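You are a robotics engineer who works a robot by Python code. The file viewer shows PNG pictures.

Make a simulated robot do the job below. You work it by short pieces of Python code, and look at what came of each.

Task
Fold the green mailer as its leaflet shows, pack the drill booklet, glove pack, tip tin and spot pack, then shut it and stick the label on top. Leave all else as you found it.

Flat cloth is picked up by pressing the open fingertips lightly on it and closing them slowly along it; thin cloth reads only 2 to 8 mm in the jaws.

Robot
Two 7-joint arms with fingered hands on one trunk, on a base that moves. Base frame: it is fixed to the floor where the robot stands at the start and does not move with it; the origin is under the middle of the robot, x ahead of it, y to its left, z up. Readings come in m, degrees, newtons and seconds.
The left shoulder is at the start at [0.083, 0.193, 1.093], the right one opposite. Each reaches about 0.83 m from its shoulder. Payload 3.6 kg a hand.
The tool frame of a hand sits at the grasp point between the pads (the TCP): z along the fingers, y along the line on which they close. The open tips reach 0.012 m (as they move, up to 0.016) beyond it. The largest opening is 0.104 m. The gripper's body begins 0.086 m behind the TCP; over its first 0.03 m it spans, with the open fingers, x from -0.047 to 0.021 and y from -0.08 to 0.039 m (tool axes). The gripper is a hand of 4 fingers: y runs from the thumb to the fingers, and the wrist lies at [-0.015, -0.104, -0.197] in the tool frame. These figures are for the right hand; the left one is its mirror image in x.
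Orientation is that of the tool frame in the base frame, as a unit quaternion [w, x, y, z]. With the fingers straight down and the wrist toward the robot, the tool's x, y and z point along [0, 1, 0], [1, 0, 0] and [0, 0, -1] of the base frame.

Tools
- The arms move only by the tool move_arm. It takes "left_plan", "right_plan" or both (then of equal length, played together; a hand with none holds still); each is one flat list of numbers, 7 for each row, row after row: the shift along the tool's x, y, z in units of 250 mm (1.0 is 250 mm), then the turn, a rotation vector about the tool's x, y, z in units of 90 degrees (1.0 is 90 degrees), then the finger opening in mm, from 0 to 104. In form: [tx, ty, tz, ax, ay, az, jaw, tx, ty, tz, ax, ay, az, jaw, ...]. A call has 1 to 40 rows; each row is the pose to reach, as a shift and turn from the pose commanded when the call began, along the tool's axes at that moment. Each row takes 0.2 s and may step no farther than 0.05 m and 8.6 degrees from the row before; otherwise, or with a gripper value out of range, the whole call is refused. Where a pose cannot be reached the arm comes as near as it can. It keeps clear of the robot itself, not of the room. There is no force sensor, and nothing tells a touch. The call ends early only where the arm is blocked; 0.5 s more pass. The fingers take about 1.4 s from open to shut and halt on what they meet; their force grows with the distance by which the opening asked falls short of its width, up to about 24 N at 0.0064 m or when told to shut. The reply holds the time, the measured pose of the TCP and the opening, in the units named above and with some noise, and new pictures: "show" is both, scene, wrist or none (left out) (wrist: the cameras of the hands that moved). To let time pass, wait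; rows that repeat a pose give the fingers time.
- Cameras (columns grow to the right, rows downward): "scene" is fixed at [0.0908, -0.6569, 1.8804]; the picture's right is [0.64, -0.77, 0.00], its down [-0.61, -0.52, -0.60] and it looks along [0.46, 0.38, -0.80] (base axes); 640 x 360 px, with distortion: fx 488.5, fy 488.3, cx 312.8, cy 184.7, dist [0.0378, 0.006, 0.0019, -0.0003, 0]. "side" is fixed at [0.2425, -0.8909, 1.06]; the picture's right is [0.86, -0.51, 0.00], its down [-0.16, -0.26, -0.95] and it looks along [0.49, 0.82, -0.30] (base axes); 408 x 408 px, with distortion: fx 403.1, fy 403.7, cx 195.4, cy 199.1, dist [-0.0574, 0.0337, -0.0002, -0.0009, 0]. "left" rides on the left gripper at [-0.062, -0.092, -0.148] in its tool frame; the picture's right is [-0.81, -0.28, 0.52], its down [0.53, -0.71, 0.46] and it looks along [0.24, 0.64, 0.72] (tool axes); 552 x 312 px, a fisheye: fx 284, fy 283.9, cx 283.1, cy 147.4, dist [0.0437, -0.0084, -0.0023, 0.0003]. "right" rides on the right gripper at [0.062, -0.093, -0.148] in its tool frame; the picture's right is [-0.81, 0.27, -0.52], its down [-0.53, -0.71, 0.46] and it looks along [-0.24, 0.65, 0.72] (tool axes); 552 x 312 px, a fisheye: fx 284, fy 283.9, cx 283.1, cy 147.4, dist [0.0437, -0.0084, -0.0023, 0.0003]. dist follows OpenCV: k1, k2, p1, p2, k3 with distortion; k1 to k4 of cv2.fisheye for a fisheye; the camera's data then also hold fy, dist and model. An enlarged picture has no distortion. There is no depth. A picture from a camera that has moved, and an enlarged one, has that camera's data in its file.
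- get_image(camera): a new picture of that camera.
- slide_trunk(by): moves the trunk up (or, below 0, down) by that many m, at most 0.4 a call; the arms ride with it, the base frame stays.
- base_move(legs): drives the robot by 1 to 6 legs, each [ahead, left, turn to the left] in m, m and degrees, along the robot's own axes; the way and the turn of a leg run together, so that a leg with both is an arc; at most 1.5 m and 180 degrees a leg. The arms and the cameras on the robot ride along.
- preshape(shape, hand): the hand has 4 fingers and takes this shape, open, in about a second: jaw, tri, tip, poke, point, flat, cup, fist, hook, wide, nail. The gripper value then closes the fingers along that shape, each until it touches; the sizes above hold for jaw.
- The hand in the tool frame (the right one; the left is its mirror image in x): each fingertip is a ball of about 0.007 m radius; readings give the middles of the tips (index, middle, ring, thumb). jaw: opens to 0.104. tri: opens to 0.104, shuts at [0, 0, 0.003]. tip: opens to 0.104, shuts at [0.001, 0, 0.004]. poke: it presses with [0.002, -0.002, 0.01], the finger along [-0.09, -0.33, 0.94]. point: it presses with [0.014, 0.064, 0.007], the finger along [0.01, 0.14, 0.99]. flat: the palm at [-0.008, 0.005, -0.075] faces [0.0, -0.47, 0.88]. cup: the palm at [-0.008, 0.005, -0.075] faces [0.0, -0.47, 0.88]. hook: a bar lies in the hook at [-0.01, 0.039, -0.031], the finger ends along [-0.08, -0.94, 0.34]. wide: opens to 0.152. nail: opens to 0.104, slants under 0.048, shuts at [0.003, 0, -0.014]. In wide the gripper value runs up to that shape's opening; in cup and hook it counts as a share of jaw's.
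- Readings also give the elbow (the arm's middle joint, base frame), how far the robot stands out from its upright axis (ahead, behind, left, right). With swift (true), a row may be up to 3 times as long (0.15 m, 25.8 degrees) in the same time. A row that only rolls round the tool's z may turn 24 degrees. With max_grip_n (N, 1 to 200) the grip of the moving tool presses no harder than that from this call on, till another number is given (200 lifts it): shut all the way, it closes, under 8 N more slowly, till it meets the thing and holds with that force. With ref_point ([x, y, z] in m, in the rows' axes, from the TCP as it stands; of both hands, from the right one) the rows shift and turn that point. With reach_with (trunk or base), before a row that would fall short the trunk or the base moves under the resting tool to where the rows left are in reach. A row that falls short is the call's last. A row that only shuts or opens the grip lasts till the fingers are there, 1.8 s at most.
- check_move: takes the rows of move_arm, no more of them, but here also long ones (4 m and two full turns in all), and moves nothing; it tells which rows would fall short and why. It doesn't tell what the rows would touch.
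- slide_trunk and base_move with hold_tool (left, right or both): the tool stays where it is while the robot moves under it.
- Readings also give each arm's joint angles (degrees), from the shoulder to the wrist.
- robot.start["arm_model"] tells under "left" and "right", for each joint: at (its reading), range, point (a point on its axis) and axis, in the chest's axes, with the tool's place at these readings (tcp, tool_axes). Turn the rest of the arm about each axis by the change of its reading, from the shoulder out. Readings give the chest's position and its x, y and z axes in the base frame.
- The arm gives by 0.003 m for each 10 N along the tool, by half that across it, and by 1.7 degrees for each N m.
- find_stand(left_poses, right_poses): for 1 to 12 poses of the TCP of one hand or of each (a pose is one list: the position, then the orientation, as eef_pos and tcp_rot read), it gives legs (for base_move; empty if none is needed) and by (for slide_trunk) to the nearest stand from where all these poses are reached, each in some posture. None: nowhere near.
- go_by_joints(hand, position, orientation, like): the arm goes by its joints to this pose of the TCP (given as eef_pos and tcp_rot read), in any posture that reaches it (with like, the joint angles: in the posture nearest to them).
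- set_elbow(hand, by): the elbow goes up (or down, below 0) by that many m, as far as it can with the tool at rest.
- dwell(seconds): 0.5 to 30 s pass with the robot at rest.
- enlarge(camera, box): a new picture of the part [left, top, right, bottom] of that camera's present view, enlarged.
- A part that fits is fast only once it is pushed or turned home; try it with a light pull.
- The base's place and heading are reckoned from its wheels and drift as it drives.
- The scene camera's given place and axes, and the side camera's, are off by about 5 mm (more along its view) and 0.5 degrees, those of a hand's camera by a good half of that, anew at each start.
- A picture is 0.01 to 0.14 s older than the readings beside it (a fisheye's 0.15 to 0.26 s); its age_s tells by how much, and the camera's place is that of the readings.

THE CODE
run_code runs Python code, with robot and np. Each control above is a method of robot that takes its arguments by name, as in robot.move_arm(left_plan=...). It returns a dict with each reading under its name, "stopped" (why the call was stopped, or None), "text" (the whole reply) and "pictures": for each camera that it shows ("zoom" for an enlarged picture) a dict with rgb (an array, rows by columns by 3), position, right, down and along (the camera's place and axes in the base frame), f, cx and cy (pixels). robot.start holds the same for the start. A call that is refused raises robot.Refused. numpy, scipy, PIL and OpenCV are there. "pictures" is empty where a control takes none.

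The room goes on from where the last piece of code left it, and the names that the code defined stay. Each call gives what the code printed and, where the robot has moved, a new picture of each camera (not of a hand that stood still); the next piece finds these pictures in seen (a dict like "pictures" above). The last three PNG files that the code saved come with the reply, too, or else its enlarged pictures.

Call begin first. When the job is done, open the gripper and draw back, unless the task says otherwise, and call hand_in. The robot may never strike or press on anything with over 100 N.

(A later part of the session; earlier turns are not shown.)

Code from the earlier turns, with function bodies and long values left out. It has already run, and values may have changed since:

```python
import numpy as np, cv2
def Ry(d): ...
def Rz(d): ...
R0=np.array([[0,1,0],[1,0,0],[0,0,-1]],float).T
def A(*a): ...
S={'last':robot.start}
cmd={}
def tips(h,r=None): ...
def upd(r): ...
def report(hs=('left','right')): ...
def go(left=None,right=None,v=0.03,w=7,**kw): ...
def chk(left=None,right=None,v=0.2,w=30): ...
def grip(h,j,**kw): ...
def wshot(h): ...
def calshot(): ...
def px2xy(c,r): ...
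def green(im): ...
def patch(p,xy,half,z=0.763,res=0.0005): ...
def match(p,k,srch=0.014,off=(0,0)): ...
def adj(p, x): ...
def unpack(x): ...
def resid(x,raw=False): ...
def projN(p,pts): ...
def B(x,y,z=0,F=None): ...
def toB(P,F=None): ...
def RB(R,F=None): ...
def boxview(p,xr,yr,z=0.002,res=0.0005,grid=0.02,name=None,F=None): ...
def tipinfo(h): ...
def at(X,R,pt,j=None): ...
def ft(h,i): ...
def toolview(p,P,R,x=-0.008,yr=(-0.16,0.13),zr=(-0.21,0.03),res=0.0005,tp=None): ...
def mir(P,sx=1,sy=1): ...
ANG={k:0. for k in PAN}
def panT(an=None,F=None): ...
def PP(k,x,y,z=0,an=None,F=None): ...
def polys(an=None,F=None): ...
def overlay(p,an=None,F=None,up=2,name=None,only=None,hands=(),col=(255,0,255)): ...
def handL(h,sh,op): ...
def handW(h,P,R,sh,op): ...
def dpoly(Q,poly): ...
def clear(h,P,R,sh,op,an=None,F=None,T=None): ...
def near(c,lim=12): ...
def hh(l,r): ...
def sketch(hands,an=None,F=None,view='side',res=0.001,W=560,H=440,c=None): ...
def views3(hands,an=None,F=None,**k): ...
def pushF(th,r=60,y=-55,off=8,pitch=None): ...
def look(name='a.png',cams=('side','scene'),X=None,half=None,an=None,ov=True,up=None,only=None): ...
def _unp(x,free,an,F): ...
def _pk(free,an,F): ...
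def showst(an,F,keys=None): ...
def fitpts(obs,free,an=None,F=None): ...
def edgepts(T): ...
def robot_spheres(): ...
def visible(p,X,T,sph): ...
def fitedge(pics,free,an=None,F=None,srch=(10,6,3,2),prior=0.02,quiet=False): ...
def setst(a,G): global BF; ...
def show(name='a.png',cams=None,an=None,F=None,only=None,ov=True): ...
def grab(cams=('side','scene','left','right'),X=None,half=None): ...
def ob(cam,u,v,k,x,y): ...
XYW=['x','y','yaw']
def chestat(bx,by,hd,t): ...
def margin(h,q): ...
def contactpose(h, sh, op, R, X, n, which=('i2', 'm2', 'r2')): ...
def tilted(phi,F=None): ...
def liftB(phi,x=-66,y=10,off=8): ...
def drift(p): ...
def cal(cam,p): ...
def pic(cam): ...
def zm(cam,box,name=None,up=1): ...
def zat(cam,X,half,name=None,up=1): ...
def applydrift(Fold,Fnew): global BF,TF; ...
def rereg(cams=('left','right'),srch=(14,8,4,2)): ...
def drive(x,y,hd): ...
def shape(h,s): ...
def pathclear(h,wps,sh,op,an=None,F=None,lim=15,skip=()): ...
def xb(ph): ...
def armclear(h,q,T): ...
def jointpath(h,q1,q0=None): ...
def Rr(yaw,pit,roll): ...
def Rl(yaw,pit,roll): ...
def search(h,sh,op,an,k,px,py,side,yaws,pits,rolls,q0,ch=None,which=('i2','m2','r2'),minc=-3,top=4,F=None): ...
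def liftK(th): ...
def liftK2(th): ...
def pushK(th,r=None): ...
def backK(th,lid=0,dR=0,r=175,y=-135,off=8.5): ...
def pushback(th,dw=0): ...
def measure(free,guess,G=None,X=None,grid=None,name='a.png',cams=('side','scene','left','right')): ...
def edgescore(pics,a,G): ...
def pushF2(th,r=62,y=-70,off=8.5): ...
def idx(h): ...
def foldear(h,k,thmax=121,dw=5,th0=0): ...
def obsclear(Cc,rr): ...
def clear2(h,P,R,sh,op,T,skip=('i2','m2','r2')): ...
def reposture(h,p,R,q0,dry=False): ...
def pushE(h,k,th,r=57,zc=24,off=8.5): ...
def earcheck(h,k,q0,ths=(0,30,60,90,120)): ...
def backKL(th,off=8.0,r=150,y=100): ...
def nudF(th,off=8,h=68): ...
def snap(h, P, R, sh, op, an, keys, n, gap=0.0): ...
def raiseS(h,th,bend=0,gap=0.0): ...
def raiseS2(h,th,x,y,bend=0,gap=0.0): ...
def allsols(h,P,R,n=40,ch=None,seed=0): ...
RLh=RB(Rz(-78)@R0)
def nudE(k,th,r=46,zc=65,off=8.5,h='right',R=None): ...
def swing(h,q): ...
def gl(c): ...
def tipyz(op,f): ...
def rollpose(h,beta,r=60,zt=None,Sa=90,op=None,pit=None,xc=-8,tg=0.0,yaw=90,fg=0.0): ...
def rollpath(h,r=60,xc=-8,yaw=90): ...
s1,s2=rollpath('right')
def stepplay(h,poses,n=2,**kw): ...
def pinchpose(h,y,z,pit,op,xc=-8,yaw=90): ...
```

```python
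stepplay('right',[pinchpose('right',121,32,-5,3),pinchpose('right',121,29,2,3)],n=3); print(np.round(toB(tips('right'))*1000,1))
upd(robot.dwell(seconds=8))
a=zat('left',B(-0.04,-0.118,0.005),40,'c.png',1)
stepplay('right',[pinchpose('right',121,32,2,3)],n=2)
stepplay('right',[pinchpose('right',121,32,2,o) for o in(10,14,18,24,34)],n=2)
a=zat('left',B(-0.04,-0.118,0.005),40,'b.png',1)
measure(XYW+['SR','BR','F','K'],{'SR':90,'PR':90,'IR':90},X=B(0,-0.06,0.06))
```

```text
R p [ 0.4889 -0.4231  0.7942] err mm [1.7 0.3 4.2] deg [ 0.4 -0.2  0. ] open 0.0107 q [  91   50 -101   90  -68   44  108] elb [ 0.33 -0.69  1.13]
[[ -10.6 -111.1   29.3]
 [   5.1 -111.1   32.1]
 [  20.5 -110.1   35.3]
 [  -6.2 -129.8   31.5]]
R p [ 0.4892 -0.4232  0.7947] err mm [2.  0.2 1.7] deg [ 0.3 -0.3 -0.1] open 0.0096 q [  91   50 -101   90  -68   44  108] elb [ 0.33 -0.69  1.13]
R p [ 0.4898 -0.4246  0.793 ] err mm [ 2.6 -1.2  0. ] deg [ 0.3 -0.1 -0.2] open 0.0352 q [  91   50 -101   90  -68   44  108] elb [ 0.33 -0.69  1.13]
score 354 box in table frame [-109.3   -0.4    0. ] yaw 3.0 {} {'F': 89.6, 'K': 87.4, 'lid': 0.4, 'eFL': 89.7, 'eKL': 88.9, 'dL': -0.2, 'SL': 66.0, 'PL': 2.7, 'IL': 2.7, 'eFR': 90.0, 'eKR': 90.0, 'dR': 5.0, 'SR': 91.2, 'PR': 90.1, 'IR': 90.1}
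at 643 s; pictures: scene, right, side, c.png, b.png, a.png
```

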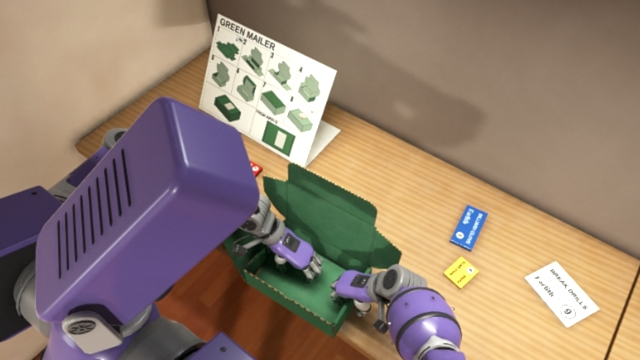

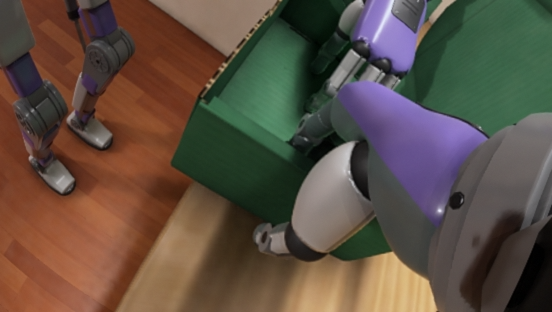

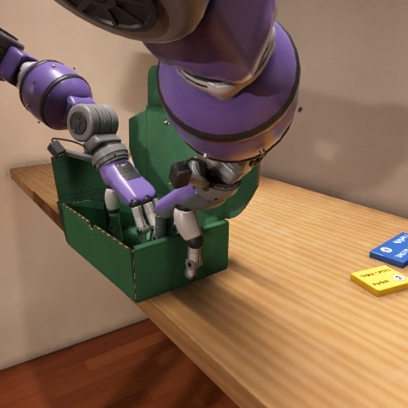

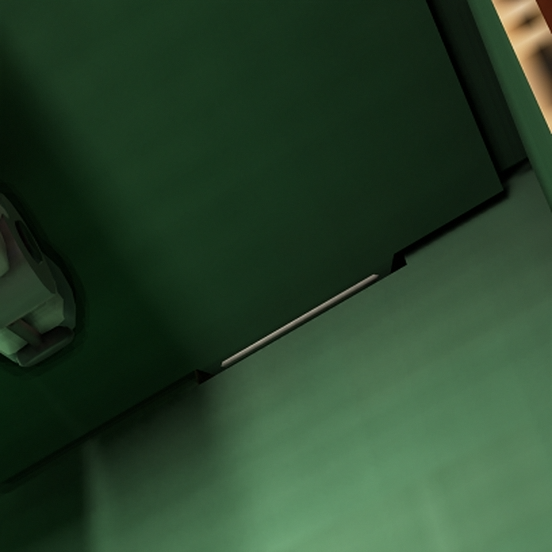

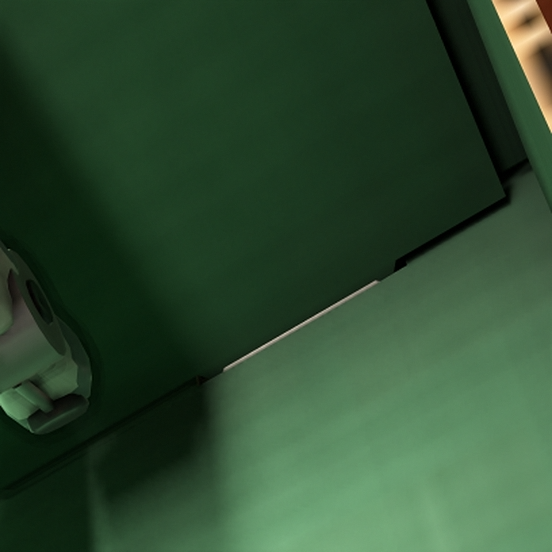

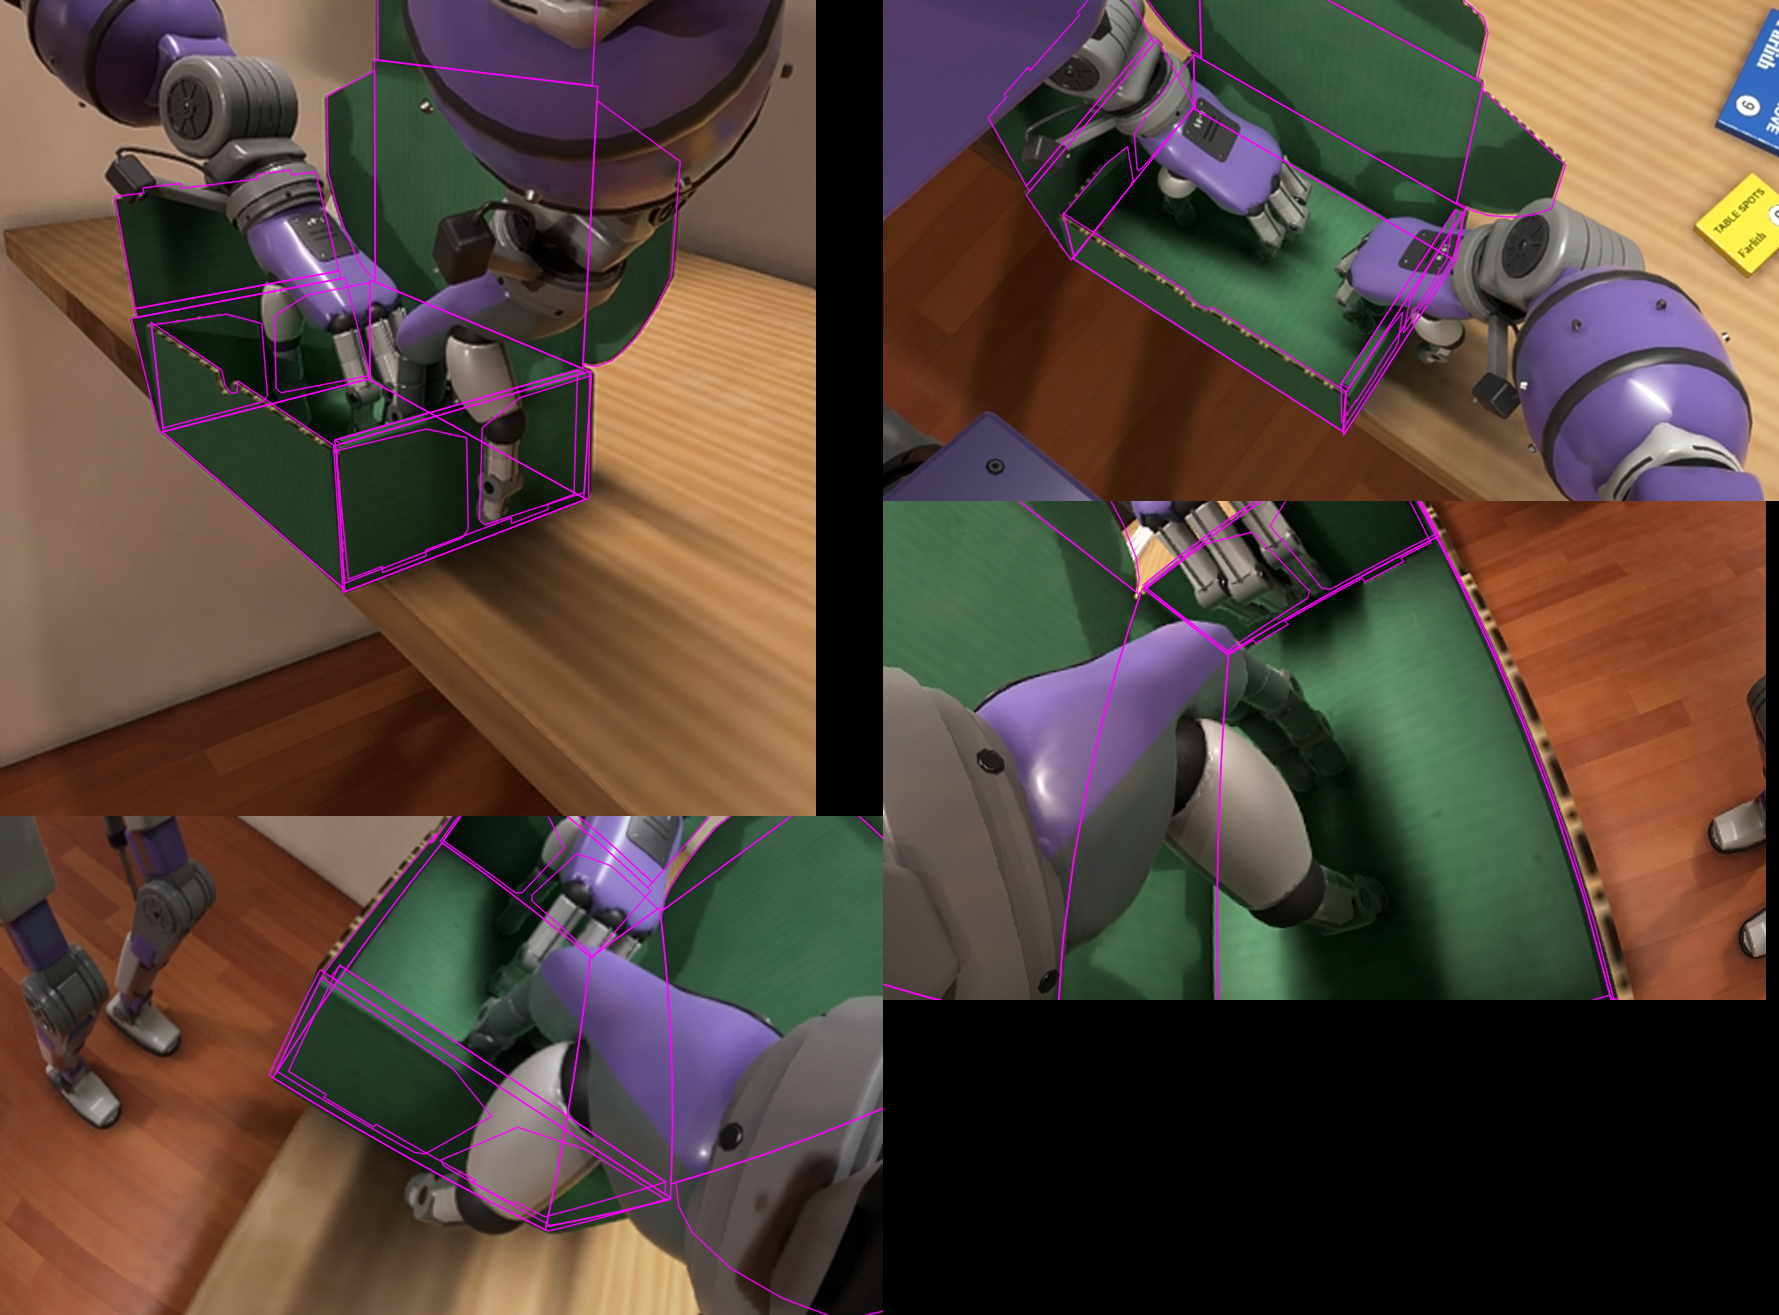

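```python
ANG.update(SR=90,PR=90,IR=90)
grip('right',52,quiet=True)
p,R=cmd['right']; go(right=[(p+A(0,0,0.08),R),(B(-0.008,-0.16,0.125),RB(Rz(80)@R0))],v=0.02)
pl=cmd['left'][0]
s1,s2=rollpath('left')
wl=[(pl+A(0,0,0.03),RLh),(B(-0.01,0.06,0.15),RLh),(B(-0.02,0.15,0.205),RB(Rz(-80)@Ry(-15)@R0)),(B(-0.015,0.26,0.19),RB(Rz(-88)@Ry(-32)@R0)),(s1[0][0]+RB(np.eye(3))@A(0,0.015,0),s1[0][1])]
pathclear('left',wl,'jaw',52,skip=('i2','m2','r2','t2')); chk(left=wl+s1+s2)
```

```text
R p [ 0.4921 -0.4599  0.8865] err mm [0.5 0.6 0.5] deg [-0.  -0.3 -0.2] open 0.0512 q [ 101   62 -100  102  -67   46  120] elb [ 0.29 -0.74  1.18]
left min clearance (18.9, 'base', 'm1') at 0 of 33
every row is in reach
left fingertips at the last pose, as now bent (base frame): [[0.455, -0.218, 0.781], [0.472, -0.215, 0.781], [0.489, -0.215, 0.785], [0.453, -0.151, 0.786]]
at 646 s; pictures: scene, right, side
```

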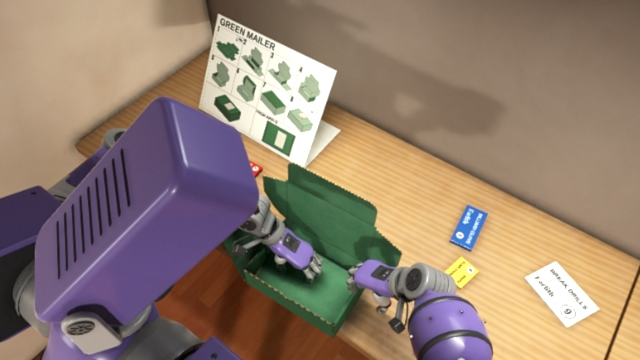

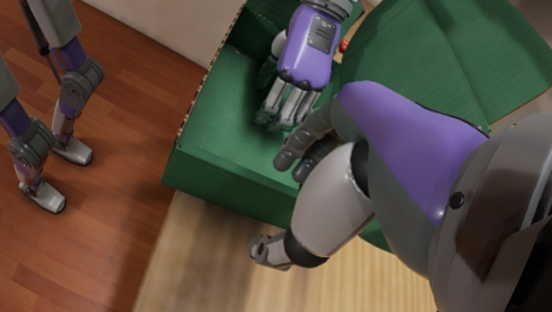

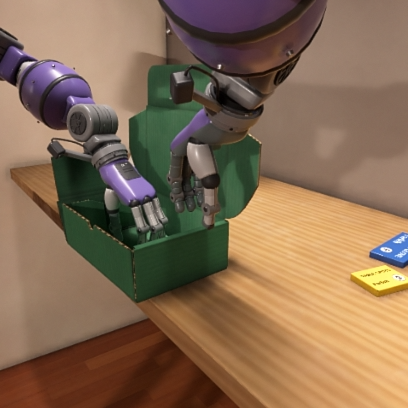

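```python
go(left=wl[:1],v=0.01,quiet=True); go(left=wl[1:],v=0.025); grip('left',74,quiet=True)
RRh=RB(Rz(80)@R0); PRh=B(-0.002,-0.036,0.013)
wr=[(B(-0.002,-0.036,0.115),RRh),(PRh+A(0,0,0.03),RRh)]; pathclear('right',wr,'jaw',52)
go(right=wr,v=0.025); print(armclear('right',S['last']['right_joint angles'],panT()))
go(right=[(PRh+A(0,0,0.004),RRh),(PRh+A(0,0,-0.007),RRh)],v=0.008)
measure(XYW+['SL','BL','F','K','eFL','eKL'],{},X=B(0,0.06,0.06))
```

```text
L p [ 0.4394 -0.0379  0.8519] err mm [ 1.  -1.8 -0.7] deg [-0.   0.2 -0.1] open 0.0523 q [  60   61  -68   70  162  -74 -120] elb [0.19 0.17 1.09]
right min clearance (27.6, 'IR', 't2') at 5 of 14
R p [ 0.4853 -0.3383  0.8041] err mm [ 3.2 -1.6  0.1] deg [ 0.1 -0.3 -0.2] open 0.0512 q [  95   43 -106   96  -82   32  138] elb [ 0.35 -0.66  1.13]
(49, 'dR')
R p [ 0.4847 -0.3365  0.7747] err mm [2.6 0.2 7.7] deg [-0.  -0.5 -0.2] open 0.0517 q [  91   40 -106   92  -81   30  134] elb [ 0.35 -0.65  1.11]
score 426 box in table frame [-109.5    1.     0. ] yaw 2.9 {} {'F': 89.7, 'K': 87.4, 'lid': 0.4, 'eFL': 89.8, 'eKL': 89.6, 'dL': -0.2, 'SL': 66.4, 'PL': 0.8, 'IL': 0.8, 'eFR': 90.0, 'eKR': 90.0, 'dR': 5.0, 'SR': 90.0, 'PR': 90.0, 'IR': 90.0}
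at 656 s; pictures: scene, right, left, side, a.png
```

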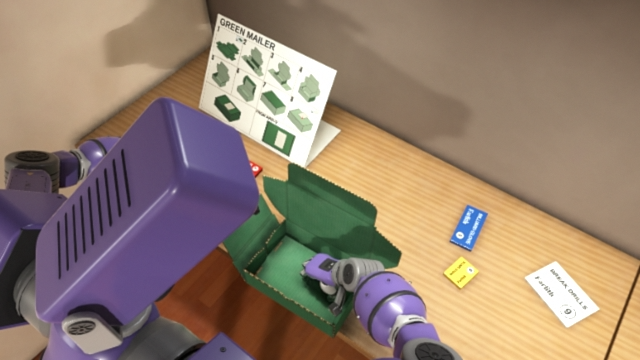

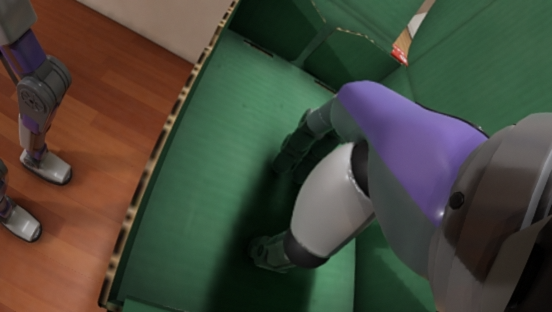

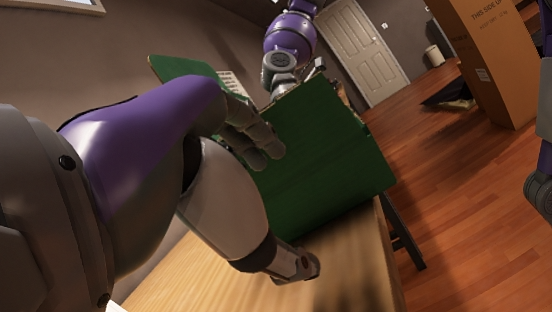

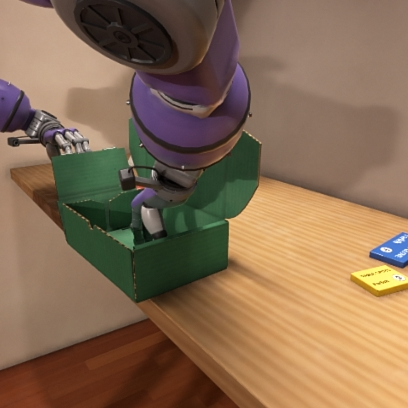

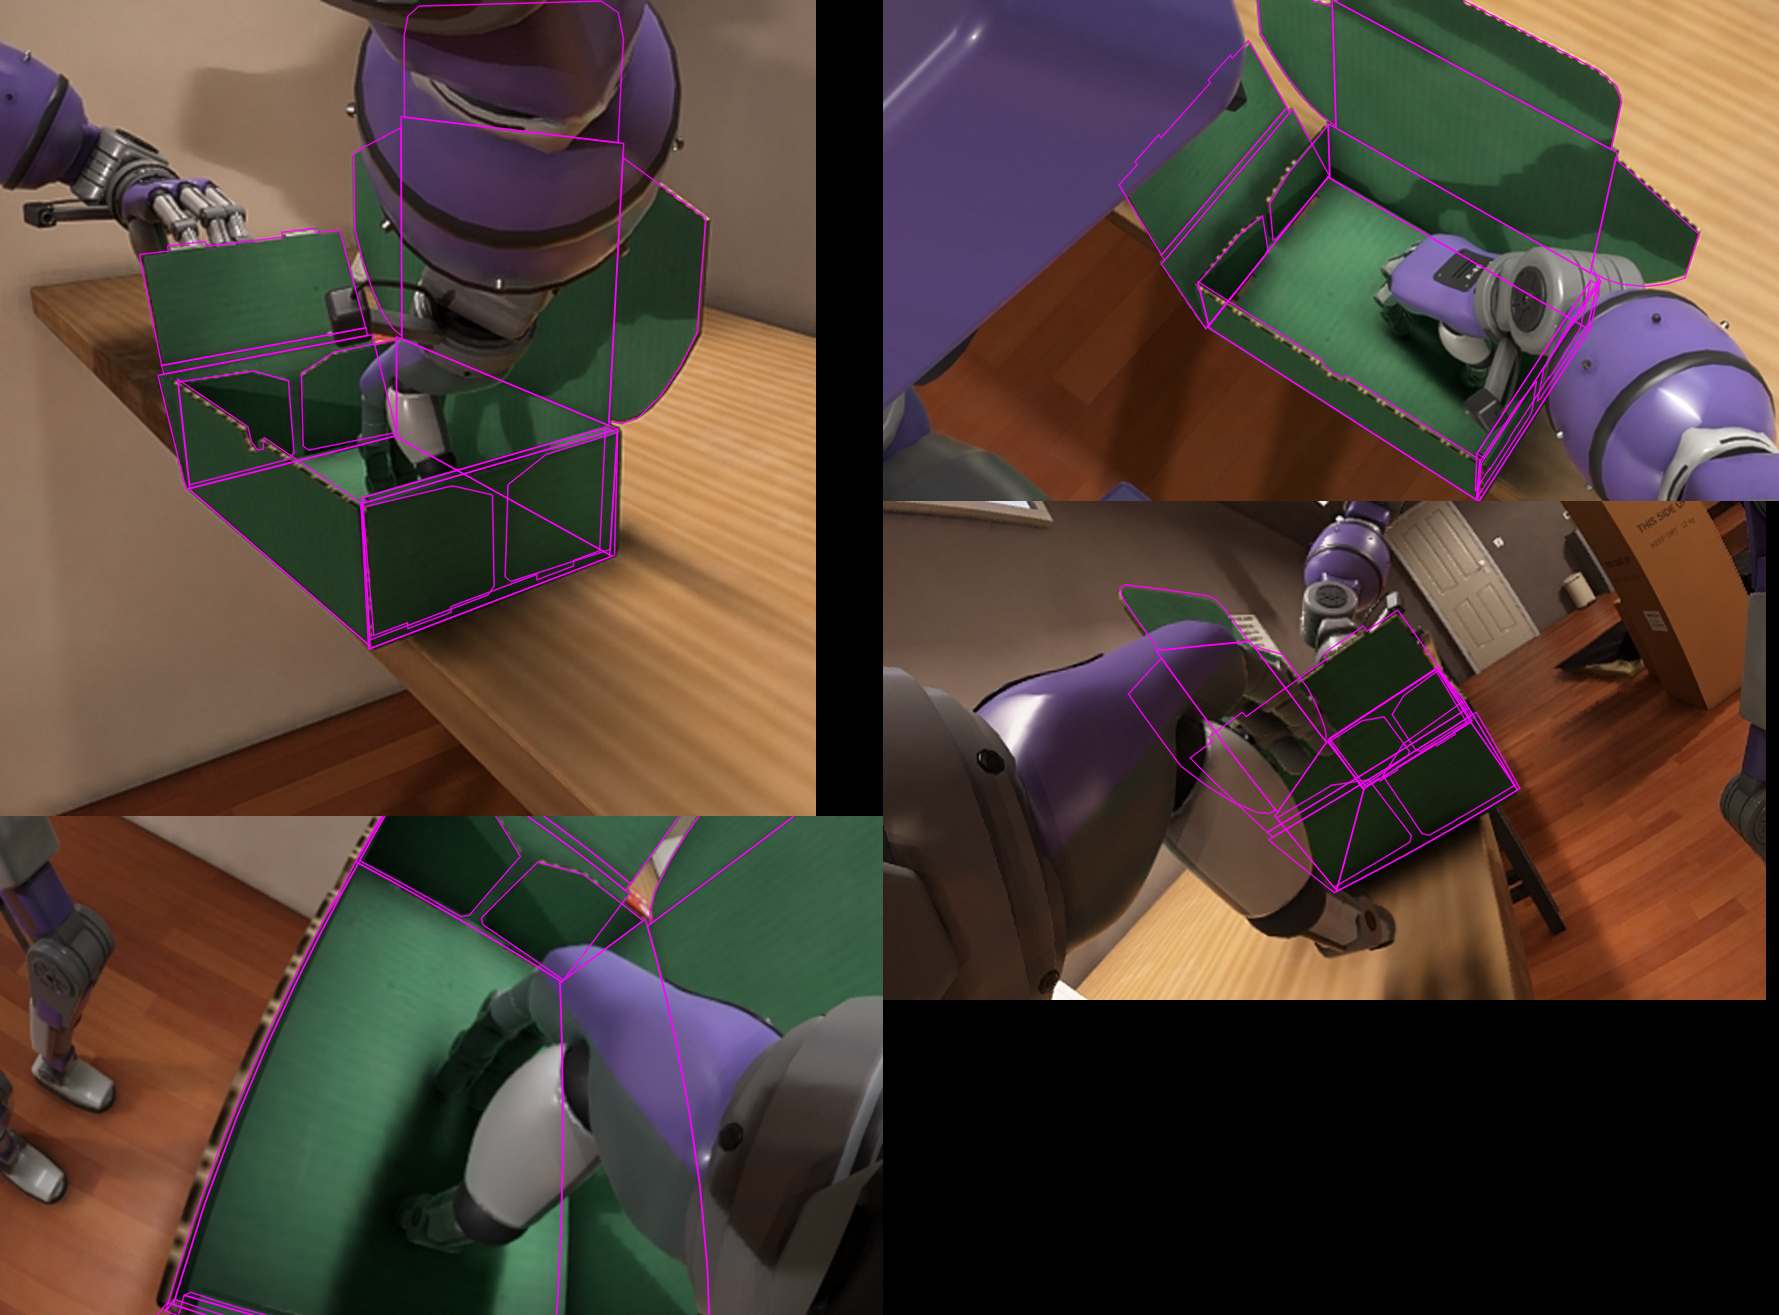

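```python
s1,s2=rollpath('left')
go(left=s1[:1],v=0.02,quiet=True); go(left=s1[1:],v=0.007); report(['right'])
measure(XYW+['SL','BL','F','K'],{'SL':90,'PL':39,'IL':39,'eFL':90,'eKL':90},X=B(0,0.06,0.06),name='b.png')
if abs(ANG['SL']-90)<4 and abs(ANG['PL']-39)<5:
    s1,s2=rollpath('left'); stepplay('left',s2[:8]); report(['right'])
    measure(XYW+['SL','BL','F','K'],{'SL':90,'PL':71,'IL':71},X=B(0,0.06,0.06))
```

```text
L p [ 0.4603 -0.1987  0.8436] err mm [1.3 2.1 1.6] deg [-0.1 -0.1  0.2] open 0.0733 q [ 53  47 -56  89 133 -50 -95] elb [0.2  0.12 1.03]
R p [ 0.4845 -0.3359  0.774 ] err mm [2.4 0.8 7. ] deg [-0.  -0.6 -0.2] open 0.0524 q [  91   40 -106   92  -81   30  134] elb [ 0.36 -0.65  1.12]
score 403 box in table frame [-109.7    1.2    0. ] yaw 3.0 {} {'F': 90.1, 'K': 86.8, 'lid': 0.4, 'eFL': 90.0, 'eKL': 90.0, 'dL': -0.2, 'SL': 87.6, 'PL': 41.0, 'IL': 41.0, 'eFR': 90.0, 'eKR': 90.0, 'dR': 5.0, 'SR': 90.0, 'PR': 90.0, 'IR': 90.0}
L p [ 0.4591 -0.1946  0.802 ] err mm [0.9 1.5 3.2] deg [ 0.2 -0.1  0. ] open 0.0446 q [ 70  47 -76  96 100 -42 -60] elb [0.25 0.12 1.07]
R p [ 0.4852 -0.3355  0.7757] err mm [3.1 1.2 8.7] deg [-0.  -0.6 -0.2] open 0.0507 q [  91   40 -106   92  -81   30  134] elb [ 0.36 -0.65  1.12]
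score 344 box in table frame [-109.7    0.4    0. ] yaw 3.0 {} {'F': 89.9, 'K': 87.5, 'lid': 0.4, 'eFL': 90.0, 'eKL': 90.0, 'dL': -0.2, 'SL': 88.8, 'PL': 68.7, 'IL': 68.7, 'eFR': 90.0, 'eKR': 90.0, 'dR': 5.0, 'SR': 90.0, 'PR': 90.0, 'IR': 90.0}
at 668 s; pictures: scene, left, side, b.png, a.png
```

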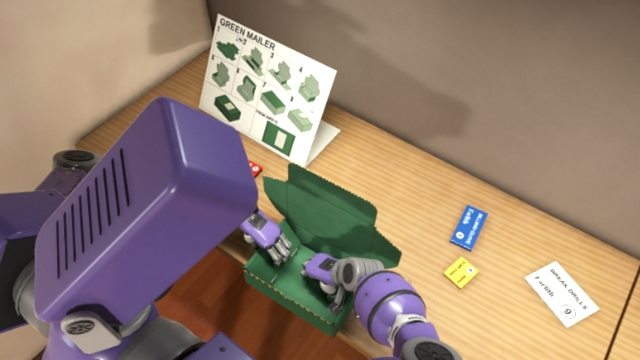

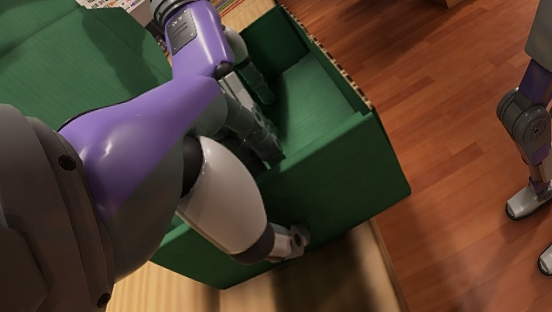

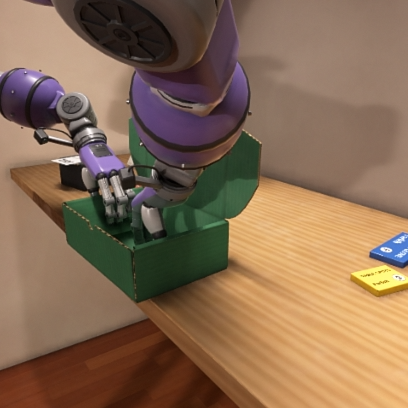

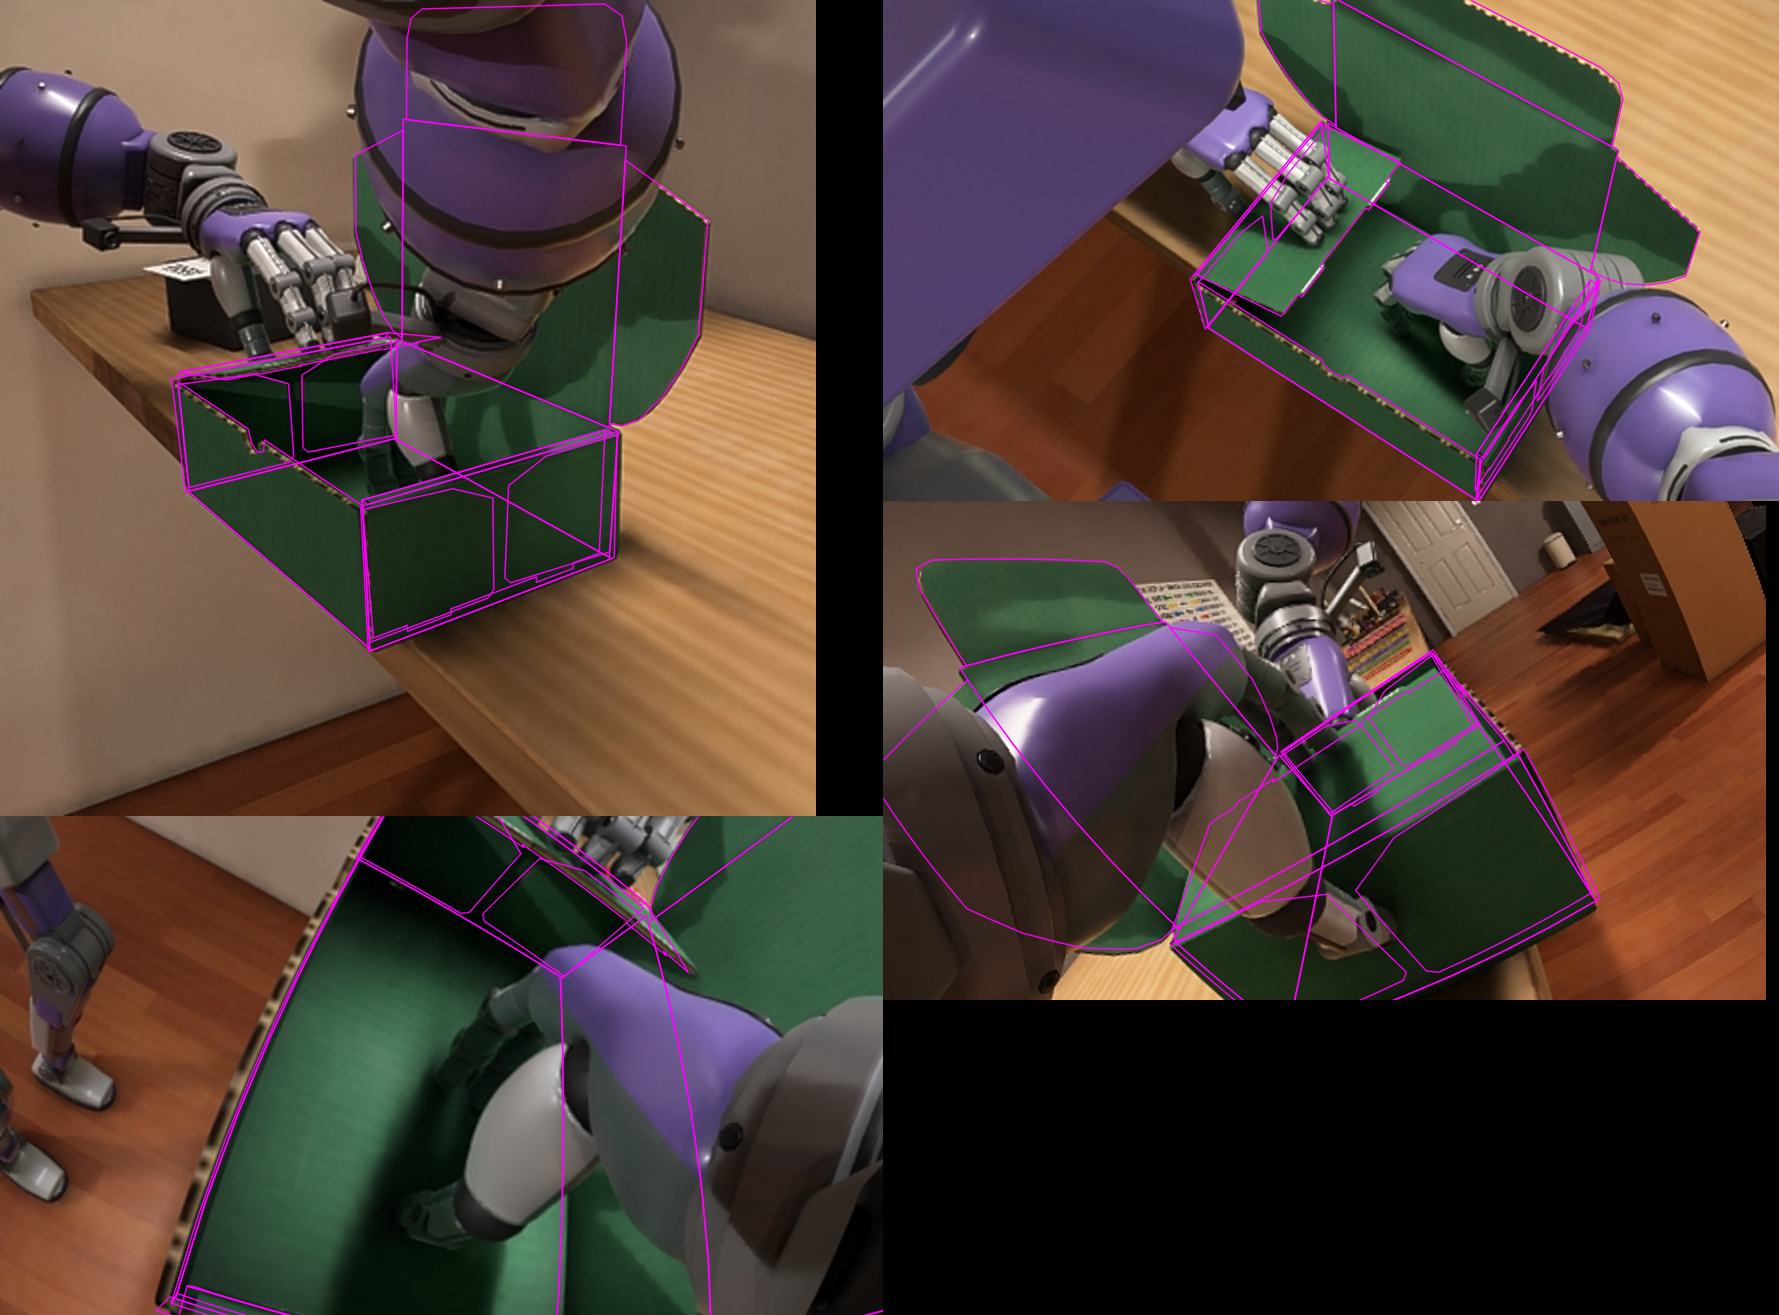

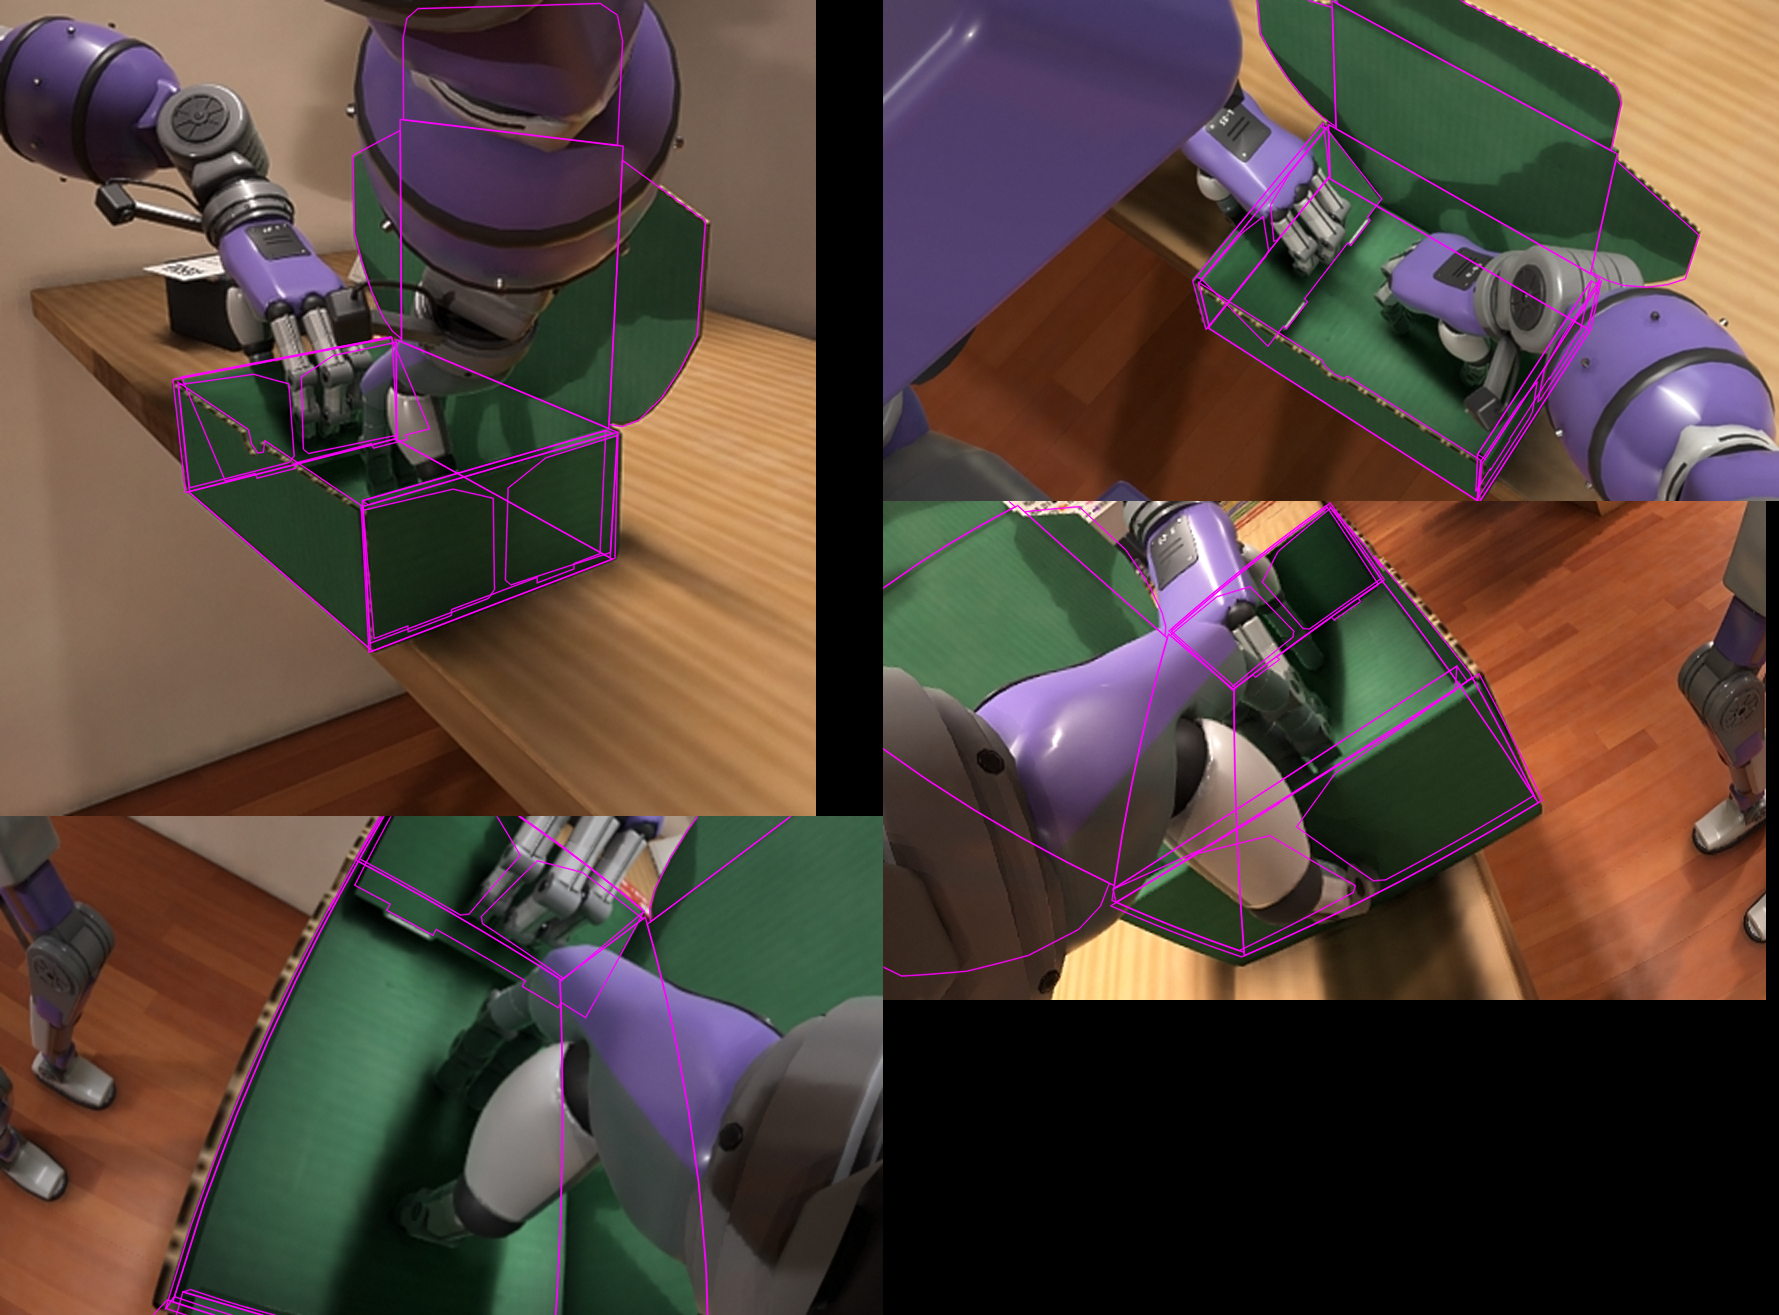

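```python
stepplay('left',s2[8:12])
for y,z,pit,op in((114,32,-2,20),(117,33,-4,12),(119,34,-8,6),(121,34,-12,3),(123,34,-15,3),(123,35,-19,3)):
    stepplay('left',[pinchpose('left',y,z,pit,op)],n=4); print(np.round(toB(tips('left'))*1000,1)[[1,3]].ravel())
    if S['last']['left_opening']<0.012: break
report(['right'])
a=zat('right',B(-0.04,0.118,0.01),60,'b.png',1)
```

```text
L p [ 0.4573 -0.1876  0.795 ] err mm [-0.1  1.8  3.8] deg [-0.  -0.3  0.2] open 0.0276 q [ 75  46 -82  97  91 -43 -50] elb [0.27 0.12 1.08]
L p [ 0.4579 -0.1872  0.7944] err mm [0.8 0.7 1.4] deg [-0.1 -0.2  0.1] open 0.0229 q [ 75  46 -82  98  91 -44 -49] elb [0.26 0.12 1.08]
[  3.5  96.   30.5  -6.4 131.2  30.3]
L p [ 0.456  -0.1841  0.7957] err mm [-0.8  0.8  1.7] deg [ 0.1 -0.1 -0.1] open 0.0204 q [ 74  47 -81  97  94 -43 -53] elb [0.26 0.12 1.08]
[  1.3  99.4  32.5  -7.9 132.8  31.8]
L p [ 0.4575 -0.1832  0.7955] err mm [ 1.  -0.3  0.5] deg [ 0.2 -0.2 -0.1] open 0.0202 q [ 71  48 -78  96 100 -42 -60] elb [0.25 0.13 1.07]
[  3.5 101.8  34.6  -5.4 132.4  30.9]
L p [ 0.4563 -0.181   0.7956] err mm [ 0.  -0.1  0.6] deg [ 0.3  0.  -0.4] open 0.0197 q [ 68  49 -75  94 106 -42 -68] elb [0.24 0.13 1.07]
[  2.5 104.1  35.8  -7.  131.9  31.5]
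L p [ 0.4556 -0.18    0.7947] err mm [-0.4 -1.1 -0.3] deg [0.3 0.1 0. ] open 0.016 q [ 65  49 -72  93 110 -42 -73] elb [0.23 0.13 1.06]
[  2.5 109.6  36.3  -7.1 130.5  30. ]
L p [ 0.4558 -0.1779  0.7955] err mm [-0.2  1.  -0.5] deg [ 0.4 -0.2 -0.1] open 0.0105 q [ 62  49 -69  91 116 -44 -80] elb [0.22 0.13 1.05]
[  2.5 112.5  36.1  -7.8 131.7  29.7]
R p [ 0.4866 -0.3362  0.7734] err mm [4.5 0.5 6.4] deg [ 0.3 -0.5 -0.2] open 0.0524 q [  91   40 -105   92  -80   30  133] elb [ 0.36 -0.65  1.12]
at 678 s; pictures: scene, left, side, b.png
```

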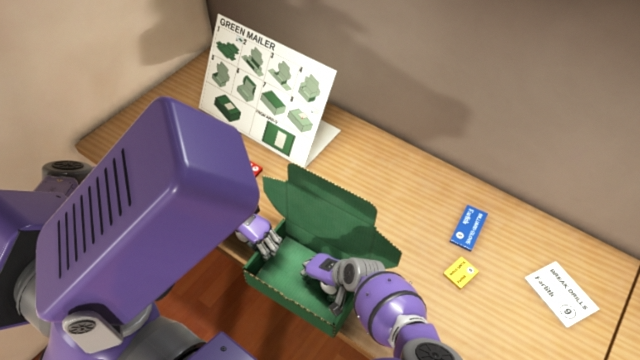

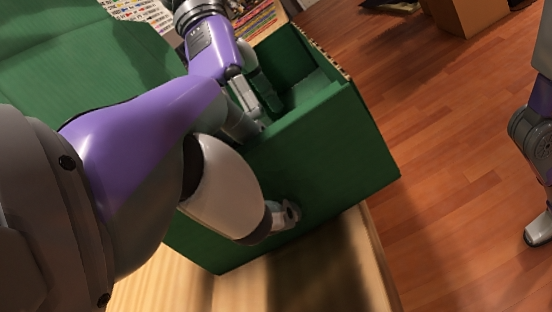

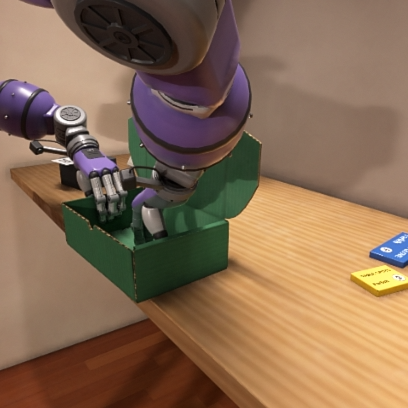

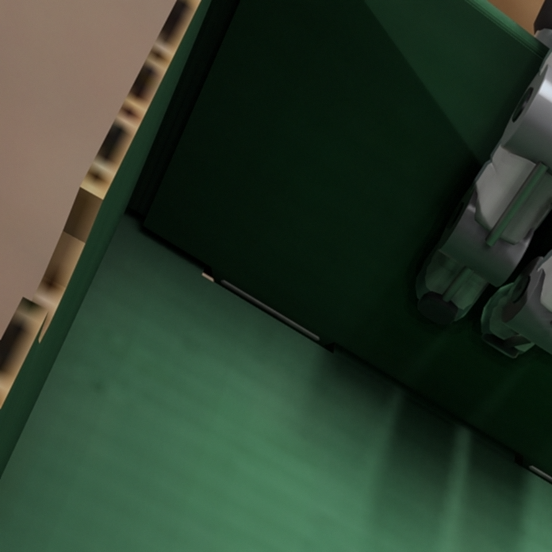

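```python
stepplay('left',[pinchpose('left',122,33,-10,3),pinchpose('left',122,31,-3,3),pinchpose('left',121.5,29,2,3)],n=3); print(np.round(toB(tips('left'))*1000,1))
upd(robot.dwell(seconds=8))
stepplay('left',[pinchpose('left',121.5,32,2,3)],n=2)
stepplay('left',[pinchpose('left',121.5,32,2,o) for o in(10,14,18,24,34,50)],n=2)
p,R=cmd['left']; go(left=[(p+A(0,0,0.08),R),(B(-0.008,0.17,0.125),RB(Rz(-85)@Ry(-10)@R0))],v=0.02)
ANG.update(SL=90,PL=90,IL=90)
a=zat('right',B(0,0.118,0.01),110,'b.png',1)
measure(XYW+['SL','BL','F','K'],{},X=B(0,0.0,0.06))
```

```text
L p [ 0.4549 -0.181   0.7945] err mm [-1.3 -0.6  4.5] deg [-0.1 -0.4 -0. ] open 0.0105 q [ 77  46 -84  98  86 -46 -44] elb [0.27 0.11 1.09]
[[-15.  113.5  30.7]
 [  1.8 111.7  32.9]
 [ 17.7 111.1  34.5]
 [-10.1 131.5  31.3]]
L p [ 0.4548 -0.1808  0.7946] err mm [-1.4 -0.4  1.6] deg [ 0.1 -0.1 -0.2] open 0.01 q [ 77  46 -84  98  86 -46 -44] elb [0.27 0.12 1.09]
L p [ 0.4563 -0.1814  0.7932] err mm [ 0.1 -1.   0.2] deg [ 0.1 -0.2 -0.1] open 0.0487 q [ 77  46 -84  98  86 -46 -44] elb [0.27 0.11 1.09]
L p [ 0.4504 -0.1323  0.8862] err mm [0.2 0.  0.2] deg [ 0.3 -0.2 -0. ] open 0.0487 q [ 77  63 -74 109 106 -44 -54] elb [0.21 0.17 1.13]
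score 486 box in table frame [-109.9    1.3    0. ] yaw 3.3 {} {'F': 90.0, 'K': 87.0, 'lid': 0.4, 'eFL': 90.0, 'eKL': 90.0, 'dL': -0.2, 'SL': 89.7, 'PL': 90.1, 'IL': 90.1, 'eFR': 90.0, 'eKR': 90.0, 'dR': 5.0, 'SR': 90.0, 'PR': 90.0, 'IR': 90.0}
at 696 s; pictures: scene, left, side, b.png, a.png
```

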